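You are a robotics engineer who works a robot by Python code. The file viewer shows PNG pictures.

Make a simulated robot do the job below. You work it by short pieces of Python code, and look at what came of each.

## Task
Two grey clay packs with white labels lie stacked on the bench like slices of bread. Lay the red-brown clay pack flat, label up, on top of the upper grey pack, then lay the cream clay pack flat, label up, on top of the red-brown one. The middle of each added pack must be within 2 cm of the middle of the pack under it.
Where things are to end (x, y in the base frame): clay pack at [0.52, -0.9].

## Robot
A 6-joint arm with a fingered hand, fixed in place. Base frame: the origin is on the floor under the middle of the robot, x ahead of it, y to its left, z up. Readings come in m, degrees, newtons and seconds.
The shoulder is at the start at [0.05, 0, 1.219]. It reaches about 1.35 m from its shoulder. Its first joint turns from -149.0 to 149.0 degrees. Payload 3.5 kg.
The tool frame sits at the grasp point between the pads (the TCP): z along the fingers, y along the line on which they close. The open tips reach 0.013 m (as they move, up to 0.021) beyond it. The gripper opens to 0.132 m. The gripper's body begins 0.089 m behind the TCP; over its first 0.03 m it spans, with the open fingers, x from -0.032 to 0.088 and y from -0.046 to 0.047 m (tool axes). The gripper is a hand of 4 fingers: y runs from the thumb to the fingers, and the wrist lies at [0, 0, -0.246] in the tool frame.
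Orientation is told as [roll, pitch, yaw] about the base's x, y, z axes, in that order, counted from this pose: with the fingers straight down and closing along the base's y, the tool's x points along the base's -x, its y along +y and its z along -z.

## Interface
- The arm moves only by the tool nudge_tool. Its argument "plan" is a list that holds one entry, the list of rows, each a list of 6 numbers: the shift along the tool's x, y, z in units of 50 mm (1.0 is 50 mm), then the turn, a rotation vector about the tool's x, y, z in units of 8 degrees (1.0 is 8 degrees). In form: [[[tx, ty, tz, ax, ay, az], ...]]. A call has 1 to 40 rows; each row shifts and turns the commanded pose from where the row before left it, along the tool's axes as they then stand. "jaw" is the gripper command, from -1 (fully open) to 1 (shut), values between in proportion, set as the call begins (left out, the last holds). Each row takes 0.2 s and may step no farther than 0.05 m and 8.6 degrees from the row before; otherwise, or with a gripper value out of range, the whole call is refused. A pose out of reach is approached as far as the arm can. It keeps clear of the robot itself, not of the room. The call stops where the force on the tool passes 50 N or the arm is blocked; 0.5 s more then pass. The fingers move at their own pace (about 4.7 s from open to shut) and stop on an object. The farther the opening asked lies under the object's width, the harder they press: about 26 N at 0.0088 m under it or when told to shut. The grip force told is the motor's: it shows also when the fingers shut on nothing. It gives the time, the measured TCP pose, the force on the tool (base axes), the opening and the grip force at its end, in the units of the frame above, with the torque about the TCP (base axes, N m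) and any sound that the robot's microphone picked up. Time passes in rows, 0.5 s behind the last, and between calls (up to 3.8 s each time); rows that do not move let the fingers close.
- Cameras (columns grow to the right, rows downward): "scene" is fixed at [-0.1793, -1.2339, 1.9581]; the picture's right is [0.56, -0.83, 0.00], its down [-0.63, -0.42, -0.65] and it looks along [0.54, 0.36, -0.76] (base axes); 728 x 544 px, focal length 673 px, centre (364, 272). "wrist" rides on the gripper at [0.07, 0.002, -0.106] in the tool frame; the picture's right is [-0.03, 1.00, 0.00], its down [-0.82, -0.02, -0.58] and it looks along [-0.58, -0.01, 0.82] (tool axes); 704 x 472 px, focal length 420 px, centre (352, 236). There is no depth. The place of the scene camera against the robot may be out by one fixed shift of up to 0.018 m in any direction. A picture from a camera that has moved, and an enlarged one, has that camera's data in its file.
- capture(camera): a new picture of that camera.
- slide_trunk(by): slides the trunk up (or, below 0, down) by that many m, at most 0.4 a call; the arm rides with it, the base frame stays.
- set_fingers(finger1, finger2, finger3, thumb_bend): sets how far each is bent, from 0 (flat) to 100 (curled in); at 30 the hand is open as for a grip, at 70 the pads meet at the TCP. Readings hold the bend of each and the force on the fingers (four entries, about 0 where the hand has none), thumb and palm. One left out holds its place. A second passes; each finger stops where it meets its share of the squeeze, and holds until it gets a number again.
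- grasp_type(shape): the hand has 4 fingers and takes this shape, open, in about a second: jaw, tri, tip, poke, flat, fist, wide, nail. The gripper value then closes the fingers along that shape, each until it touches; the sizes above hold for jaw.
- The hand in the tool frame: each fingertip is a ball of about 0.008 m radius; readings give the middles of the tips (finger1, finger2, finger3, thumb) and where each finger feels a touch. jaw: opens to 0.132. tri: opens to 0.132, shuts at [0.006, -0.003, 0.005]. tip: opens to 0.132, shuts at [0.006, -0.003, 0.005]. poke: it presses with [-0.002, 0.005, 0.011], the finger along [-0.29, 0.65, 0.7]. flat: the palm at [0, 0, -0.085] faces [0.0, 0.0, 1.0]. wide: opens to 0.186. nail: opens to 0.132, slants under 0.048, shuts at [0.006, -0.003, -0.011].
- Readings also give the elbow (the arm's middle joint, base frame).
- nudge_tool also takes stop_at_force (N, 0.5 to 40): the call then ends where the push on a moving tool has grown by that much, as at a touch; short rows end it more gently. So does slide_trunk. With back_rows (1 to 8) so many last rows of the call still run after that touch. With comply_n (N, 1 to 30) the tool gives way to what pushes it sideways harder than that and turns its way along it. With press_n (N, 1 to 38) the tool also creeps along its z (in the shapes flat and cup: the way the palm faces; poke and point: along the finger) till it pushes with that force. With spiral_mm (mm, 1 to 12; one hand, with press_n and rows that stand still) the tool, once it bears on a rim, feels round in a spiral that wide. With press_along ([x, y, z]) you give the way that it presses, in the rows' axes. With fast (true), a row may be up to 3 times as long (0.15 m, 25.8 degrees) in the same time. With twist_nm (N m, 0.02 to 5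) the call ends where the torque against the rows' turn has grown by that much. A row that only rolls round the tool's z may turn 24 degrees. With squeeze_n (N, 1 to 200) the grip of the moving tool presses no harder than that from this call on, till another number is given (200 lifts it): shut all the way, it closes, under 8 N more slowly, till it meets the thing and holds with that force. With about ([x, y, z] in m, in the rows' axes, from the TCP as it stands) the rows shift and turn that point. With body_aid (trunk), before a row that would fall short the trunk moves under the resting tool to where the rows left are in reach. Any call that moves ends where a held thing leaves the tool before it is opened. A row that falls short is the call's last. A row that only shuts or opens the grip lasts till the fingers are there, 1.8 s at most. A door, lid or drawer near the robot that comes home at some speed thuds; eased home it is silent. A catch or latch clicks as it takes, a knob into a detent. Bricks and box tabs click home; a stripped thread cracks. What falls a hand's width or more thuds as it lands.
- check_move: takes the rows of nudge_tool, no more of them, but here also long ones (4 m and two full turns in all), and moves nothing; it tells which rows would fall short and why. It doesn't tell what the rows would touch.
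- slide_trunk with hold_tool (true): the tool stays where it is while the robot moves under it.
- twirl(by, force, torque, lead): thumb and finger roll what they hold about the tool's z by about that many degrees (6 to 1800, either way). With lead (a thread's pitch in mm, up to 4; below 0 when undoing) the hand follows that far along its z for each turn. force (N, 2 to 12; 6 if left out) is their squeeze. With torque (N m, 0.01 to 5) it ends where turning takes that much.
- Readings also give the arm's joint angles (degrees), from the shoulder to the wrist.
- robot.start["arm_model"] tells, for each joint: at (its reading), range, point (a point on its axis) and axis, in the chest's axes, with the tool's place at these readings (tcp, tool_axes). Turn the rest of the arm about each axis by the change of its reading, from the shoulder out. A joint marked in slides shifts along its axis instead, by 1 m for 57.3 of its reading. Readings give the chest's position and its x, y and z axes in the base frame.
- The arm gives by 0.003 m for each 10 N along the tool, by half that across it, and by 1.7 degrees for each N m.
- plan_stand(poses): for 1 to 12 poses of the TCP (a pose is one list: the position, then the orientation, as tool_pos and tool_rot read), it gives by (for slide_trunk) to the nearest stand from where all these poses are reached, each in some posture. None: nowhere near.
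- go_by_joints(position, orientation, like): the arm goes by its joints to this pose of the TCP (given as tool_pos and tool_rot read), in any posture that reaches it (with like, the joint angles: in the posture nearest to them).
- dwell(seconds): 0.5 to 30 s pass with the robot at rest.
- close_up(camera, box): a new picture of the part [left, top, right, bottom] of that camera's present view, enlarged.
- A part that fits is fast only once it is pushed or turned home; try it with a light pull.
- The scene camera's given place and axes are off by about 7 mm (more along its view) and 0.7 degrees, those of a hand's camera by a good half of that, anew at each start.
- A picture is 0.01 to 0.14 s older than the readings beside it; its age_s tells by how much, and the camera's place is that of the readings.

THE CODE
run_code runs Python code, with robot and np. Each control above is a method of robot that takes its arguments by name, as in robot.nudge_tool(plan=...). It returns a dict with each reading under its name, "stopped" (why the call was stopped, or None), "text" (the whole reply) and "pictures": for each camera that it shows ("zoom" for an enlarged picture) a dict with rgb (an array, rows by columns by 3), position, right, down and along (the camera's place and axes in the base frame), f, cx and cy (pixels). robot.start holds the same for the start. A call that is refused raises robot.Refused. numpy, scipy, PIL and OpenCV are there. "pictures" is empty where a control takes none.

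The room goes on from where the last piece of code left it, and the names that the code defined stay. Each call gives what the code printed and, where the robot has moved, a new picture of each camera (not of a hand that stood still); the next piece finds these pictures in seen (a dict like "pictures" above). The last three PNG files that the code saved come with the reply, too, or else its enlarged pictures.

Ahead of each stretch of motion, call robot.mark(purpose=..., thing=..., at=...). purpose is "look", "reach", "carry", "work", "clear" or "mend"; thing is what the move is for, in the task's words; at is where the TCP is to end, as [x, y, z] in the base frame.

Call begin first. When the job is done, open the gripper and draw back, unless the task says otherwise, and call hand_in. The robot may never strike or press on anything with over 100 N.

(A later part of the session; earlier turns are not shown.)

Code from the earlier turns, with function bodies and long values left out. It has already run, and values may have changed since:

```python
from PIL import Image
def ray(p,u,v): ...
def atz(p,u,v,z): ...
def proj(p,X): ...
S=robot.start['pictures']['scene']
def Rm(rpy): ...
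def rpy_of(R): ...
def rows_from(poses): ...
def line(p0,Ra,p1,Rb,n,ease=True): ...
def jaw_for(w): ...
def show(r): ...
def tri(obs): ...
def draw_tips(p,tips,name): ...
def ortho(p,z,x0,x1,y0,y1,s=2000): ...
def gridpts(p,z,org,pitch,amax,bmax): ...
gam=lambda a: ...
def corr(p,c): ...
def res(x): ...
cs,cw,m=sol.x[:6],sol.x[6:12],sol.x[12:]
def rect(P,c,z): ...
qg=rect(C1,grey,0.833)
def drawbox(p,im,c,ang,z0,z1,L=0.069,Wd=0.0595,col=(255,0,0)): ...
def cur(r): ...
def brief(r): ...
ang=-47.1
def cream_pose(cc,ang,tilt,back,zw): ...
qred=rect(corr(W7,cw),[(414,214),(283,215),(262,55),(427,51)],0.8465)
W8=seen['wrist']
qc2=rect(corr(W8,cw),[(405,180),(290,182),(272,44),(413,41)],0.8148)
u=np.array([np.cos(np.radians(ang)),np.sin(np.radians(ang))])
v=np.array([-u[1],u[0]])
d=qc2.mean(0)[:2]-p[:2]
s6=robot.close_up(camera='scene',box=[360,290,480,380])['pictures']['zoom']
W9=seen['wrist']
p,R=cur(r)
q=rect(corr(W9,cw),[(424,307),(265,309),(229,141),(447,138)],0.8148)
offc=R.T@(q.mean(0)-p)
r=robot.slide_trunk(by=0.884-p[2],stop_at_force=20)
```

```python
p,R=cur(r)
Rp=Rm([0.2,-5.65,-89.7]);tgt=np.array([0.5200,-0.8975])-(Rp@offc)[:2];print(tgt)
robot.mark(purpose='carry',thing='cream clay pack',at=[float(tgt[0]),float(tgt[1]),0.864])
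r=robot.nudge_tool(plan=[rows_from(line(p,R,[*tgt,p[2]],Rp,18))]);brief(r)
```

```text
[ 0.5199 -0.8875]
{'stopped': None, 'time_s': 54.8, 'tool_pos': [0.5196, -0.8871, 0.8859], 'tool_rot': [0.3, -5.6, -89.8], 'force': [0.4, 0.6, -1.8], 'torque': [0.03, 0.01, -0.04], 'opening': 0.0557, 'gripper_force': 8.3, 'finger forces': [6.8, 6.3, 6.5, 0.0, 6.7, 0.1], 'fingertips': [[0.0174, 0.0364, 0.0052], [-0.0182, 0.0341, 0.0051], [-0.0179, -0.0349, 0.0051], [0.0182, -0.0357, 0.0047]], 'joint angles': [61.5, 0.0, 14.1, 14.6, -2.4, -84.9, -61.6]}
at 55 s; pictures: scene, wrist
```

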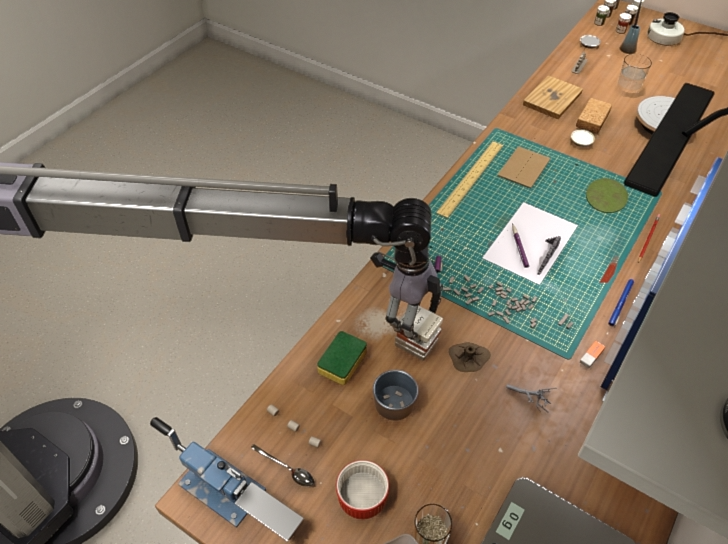

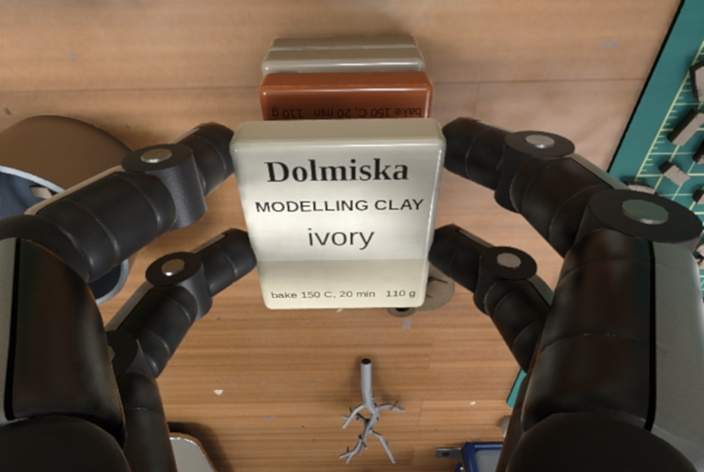

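```python
W10=seen['wrist'];B=corr(W10,cw);p,R=cur(r)
g=np.array([atz(B,*x,0.8465) for x in [(259,87),(434,84)]]);h=np.array([atz(B,*x,p[2]) for x in [(229,141),(447,138)]])
print(g,h,(g-h).mean(0))
if np.linalg.norm((g-h).mean(0)[:2])<0.005:
    r=robot.slide_trunk(by=0.861-p[2],stop_at_force=2.5);show(r)
```

```text
[[ 0.4901 -0.8615  0.8465]
 [ 0.5492 -0.8617  0.8465]] [[ 0.4886 -0.8607  0.8859]
 [ 0.5465 -0.8612  0.8859]] [ 0.0021 -0.0006 -0.0394]
time_s: 57.0
tool_pos: [0.5194, -0.8879, 0.8643]
tool_rot: [0.3, -5.6, -89.8]
force: [0.8, 0.3, 0.1]
torque: [-0.01, 0.01, 0.01]
opening: 0.0557
gripper_force: 7.8
shape: jaw
bend: [53.0, 54.0, 53.0, 53.0]
finger forces: [6.7, 7.0, 6.6, 0.1, 6.9, 0.0]
fingertips: [[0.0174, 0.0364, 0.0052], [-0.0182, 0.0341, 0.0051], [-0.0179, -0.0349, 0.0051], [0.0182, -0.0357, 0.0047]]
touch: [[0.0182, 0.0306, 0.0051], [-0.0172, 0.0294, 0.0045], [-0.018, -0.0292, 0.0051], [0.018, -0.0301, 0.005]]
joint angles: [61.5, 0.0, 14.1, 14.7, -2.4, -84.9, -61.7]
elbow: [0.4713, -0.774, 1.1069]
trunk travel left (down, up): [-0.773, 0.197]
chest position: [-0.0002, 0.0003, 1.1074]
chest axes: [[1.0, 0.0, 0.0001], [0.0, 1.0, -0.0001], [-0.0001, 0.0001, 1.0]]
stopped: the force on the tool changed by as much as was asked; the commanded pose is now the measured one
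at 57 s; pictures: scene, wrist
```

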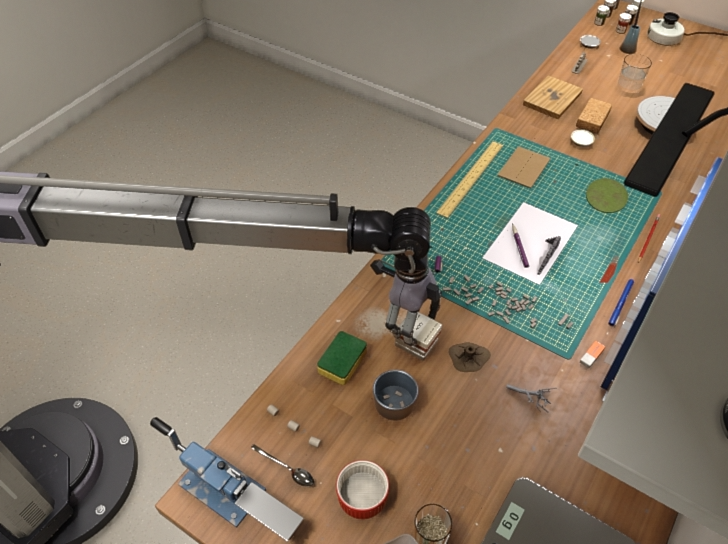

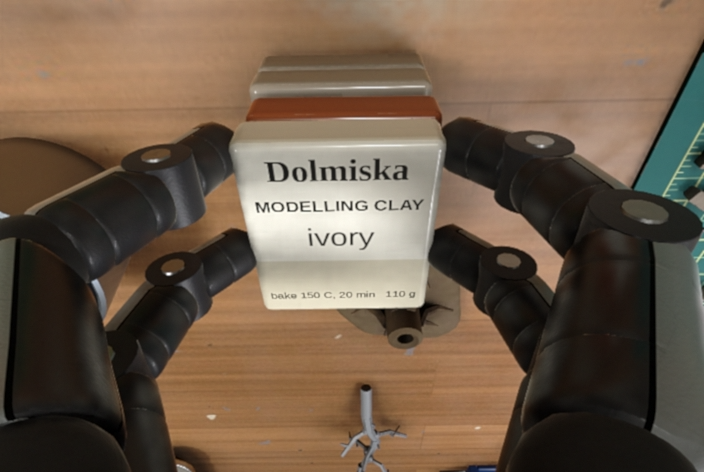

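```python
robot.mark(purpose='clear',thing='cream clay pack',at=[0.52,-0.888,1.0])
r=robot.nudge_tool(plan=[[[0]*6]],jaw=-1);brief(r)
if r['opening']>0.075:
    r=robot.slide_trunk(by=0.135);brief(r)
s7=robot.close_up(camera='scene',box=[360,285,480,375])['pictures']['zoom'];Image.fromarray(s7['rgb']).save('a.png')
```

```text
{'stopped': None, 'time_s': 59.0, 'tool_pos': [0.5194, -0.888, 0.8641], 'tool_rot': [0.3, -5.6, -89.8], 'force': [0.9, 0.6, 0.4], 'torque': [0.01, -0.02, 0.0], 'opening': 0.1313, 'gripper_force': 0.2, 'finger forces': [0.0, 0.1, 0.0, 0.1, 0.0, 0.1], 'fingertips': [[0.0176, 0.0742, 0.0048], [-0.0177, 0.0745, 0.0055], [-0.0174, -0.0746, 0.0047], [0.0177, -0.0743, 0.0044]], 'joint angles': [61.5, 0.0, 14.1, 14.7, -2.4, -84.9, -61.7]}
{'stopped': None, 'time_s': 61.0, 'tool_pos': [0.5199, -0.8867, 0.9991], 'tool_rot': [0.3, -5.6, -89.8], 'force': [-0.7, 0.1, -0.2], 'torque': [-0.02, -0.02, 0.0], 'opening': 0.1312, 'gripper_force': 0.1, 'finger forces': [0.0, 0.0, 0.1, 0.1, 0.0, 0.0], 'fingertips': [[0.0176, 0.0742, 0.0048], [-0.0177, 0.0745, 0.0055], [-0.0174, -0.0746, 0.0047], [0.0177, -0.0743, 0.0044]], 'joint angles': [61.5, 0.0, 14.1, 14.7, -2.4, -84.9, -61.7]}
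at 61 s; pictures: scene, wrist, a.png
```

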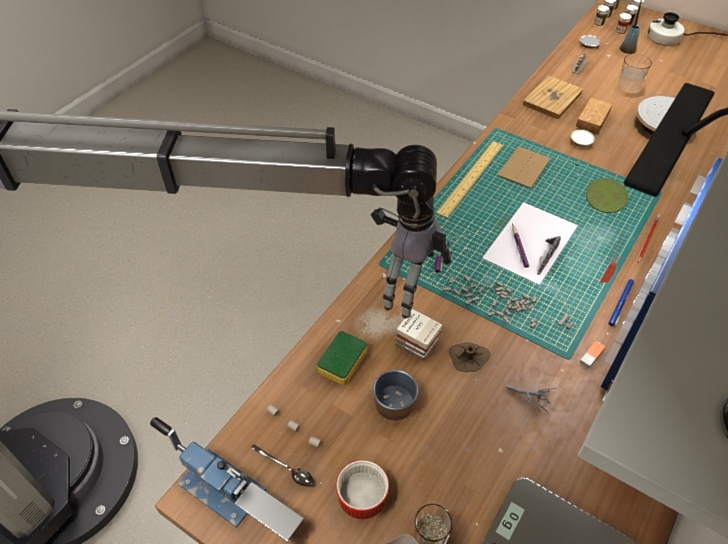

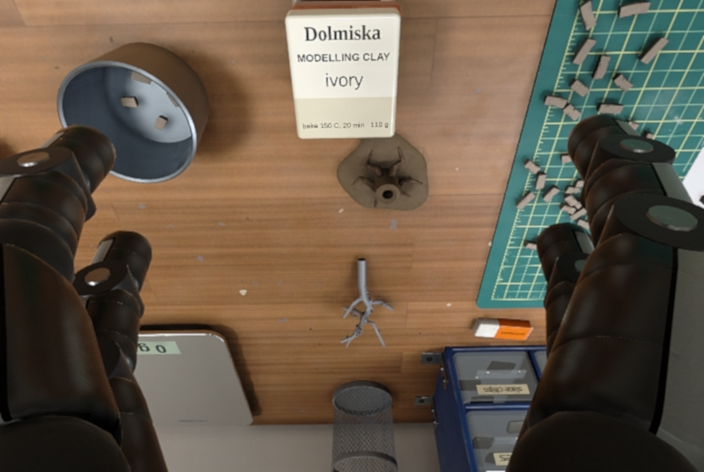

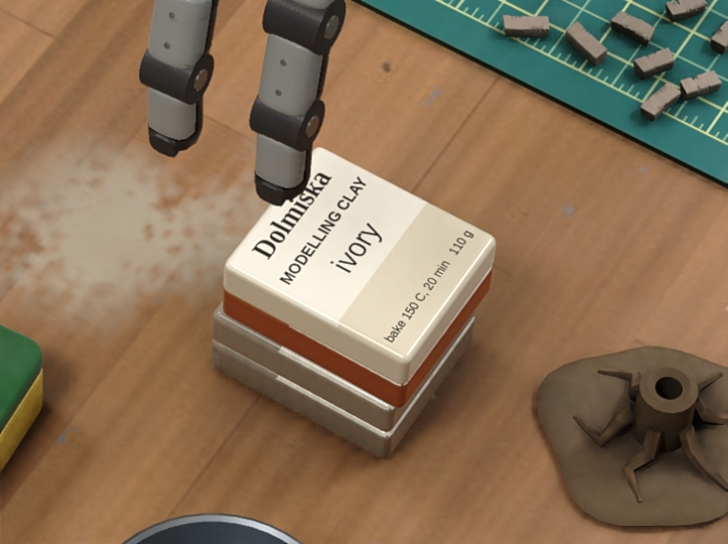

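```python
C7=corr(s7,cs)
qf=rect(C7,[(318,145),(498,239),(408,367),(221,267)],0.8628)
print('cream-red',(qf.mean(0)-qred.mean(0))[:2],'red-grey',(qred.mean(0)-qg.mean(0))[:2])
for n,uv,z in [('cream',(408,367),0.8628),('red',(404,390),0.8468),('grey',(392,415),0.8308)]: print(n,atz(C7,*uv,z))
Image.fromarray(np.hstack([S['rgb'][200:,150:],seen['scene']['rgb'][200:,150:]])).save('a.png')
```

```text
[ 0.5196 -0.8984  0.8628] [0.0689 0.0598 0.0703 0.0601] [ -90.2361 -179.2535   90.0392   -0.6309]
cream-red [-0.0003  0.0005] red-grey [ 0.0003 -0.0034]
cream [ 0.4896 -0.9336  0.8628]
red [ 0.4912 -0.9326  0.8468]
grey [ 0.4904 -0.9298  0.8308]
at 61 s; pictures: a.png
```

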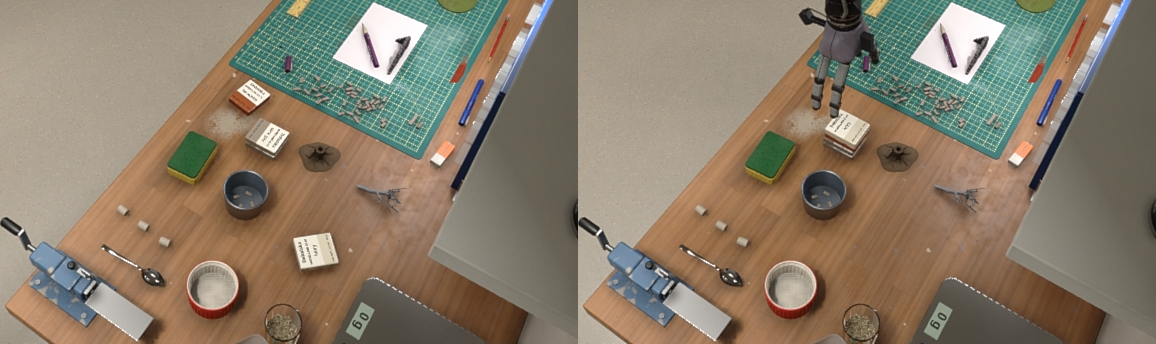

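Request:
hand_in()

```text
Handed in.
```

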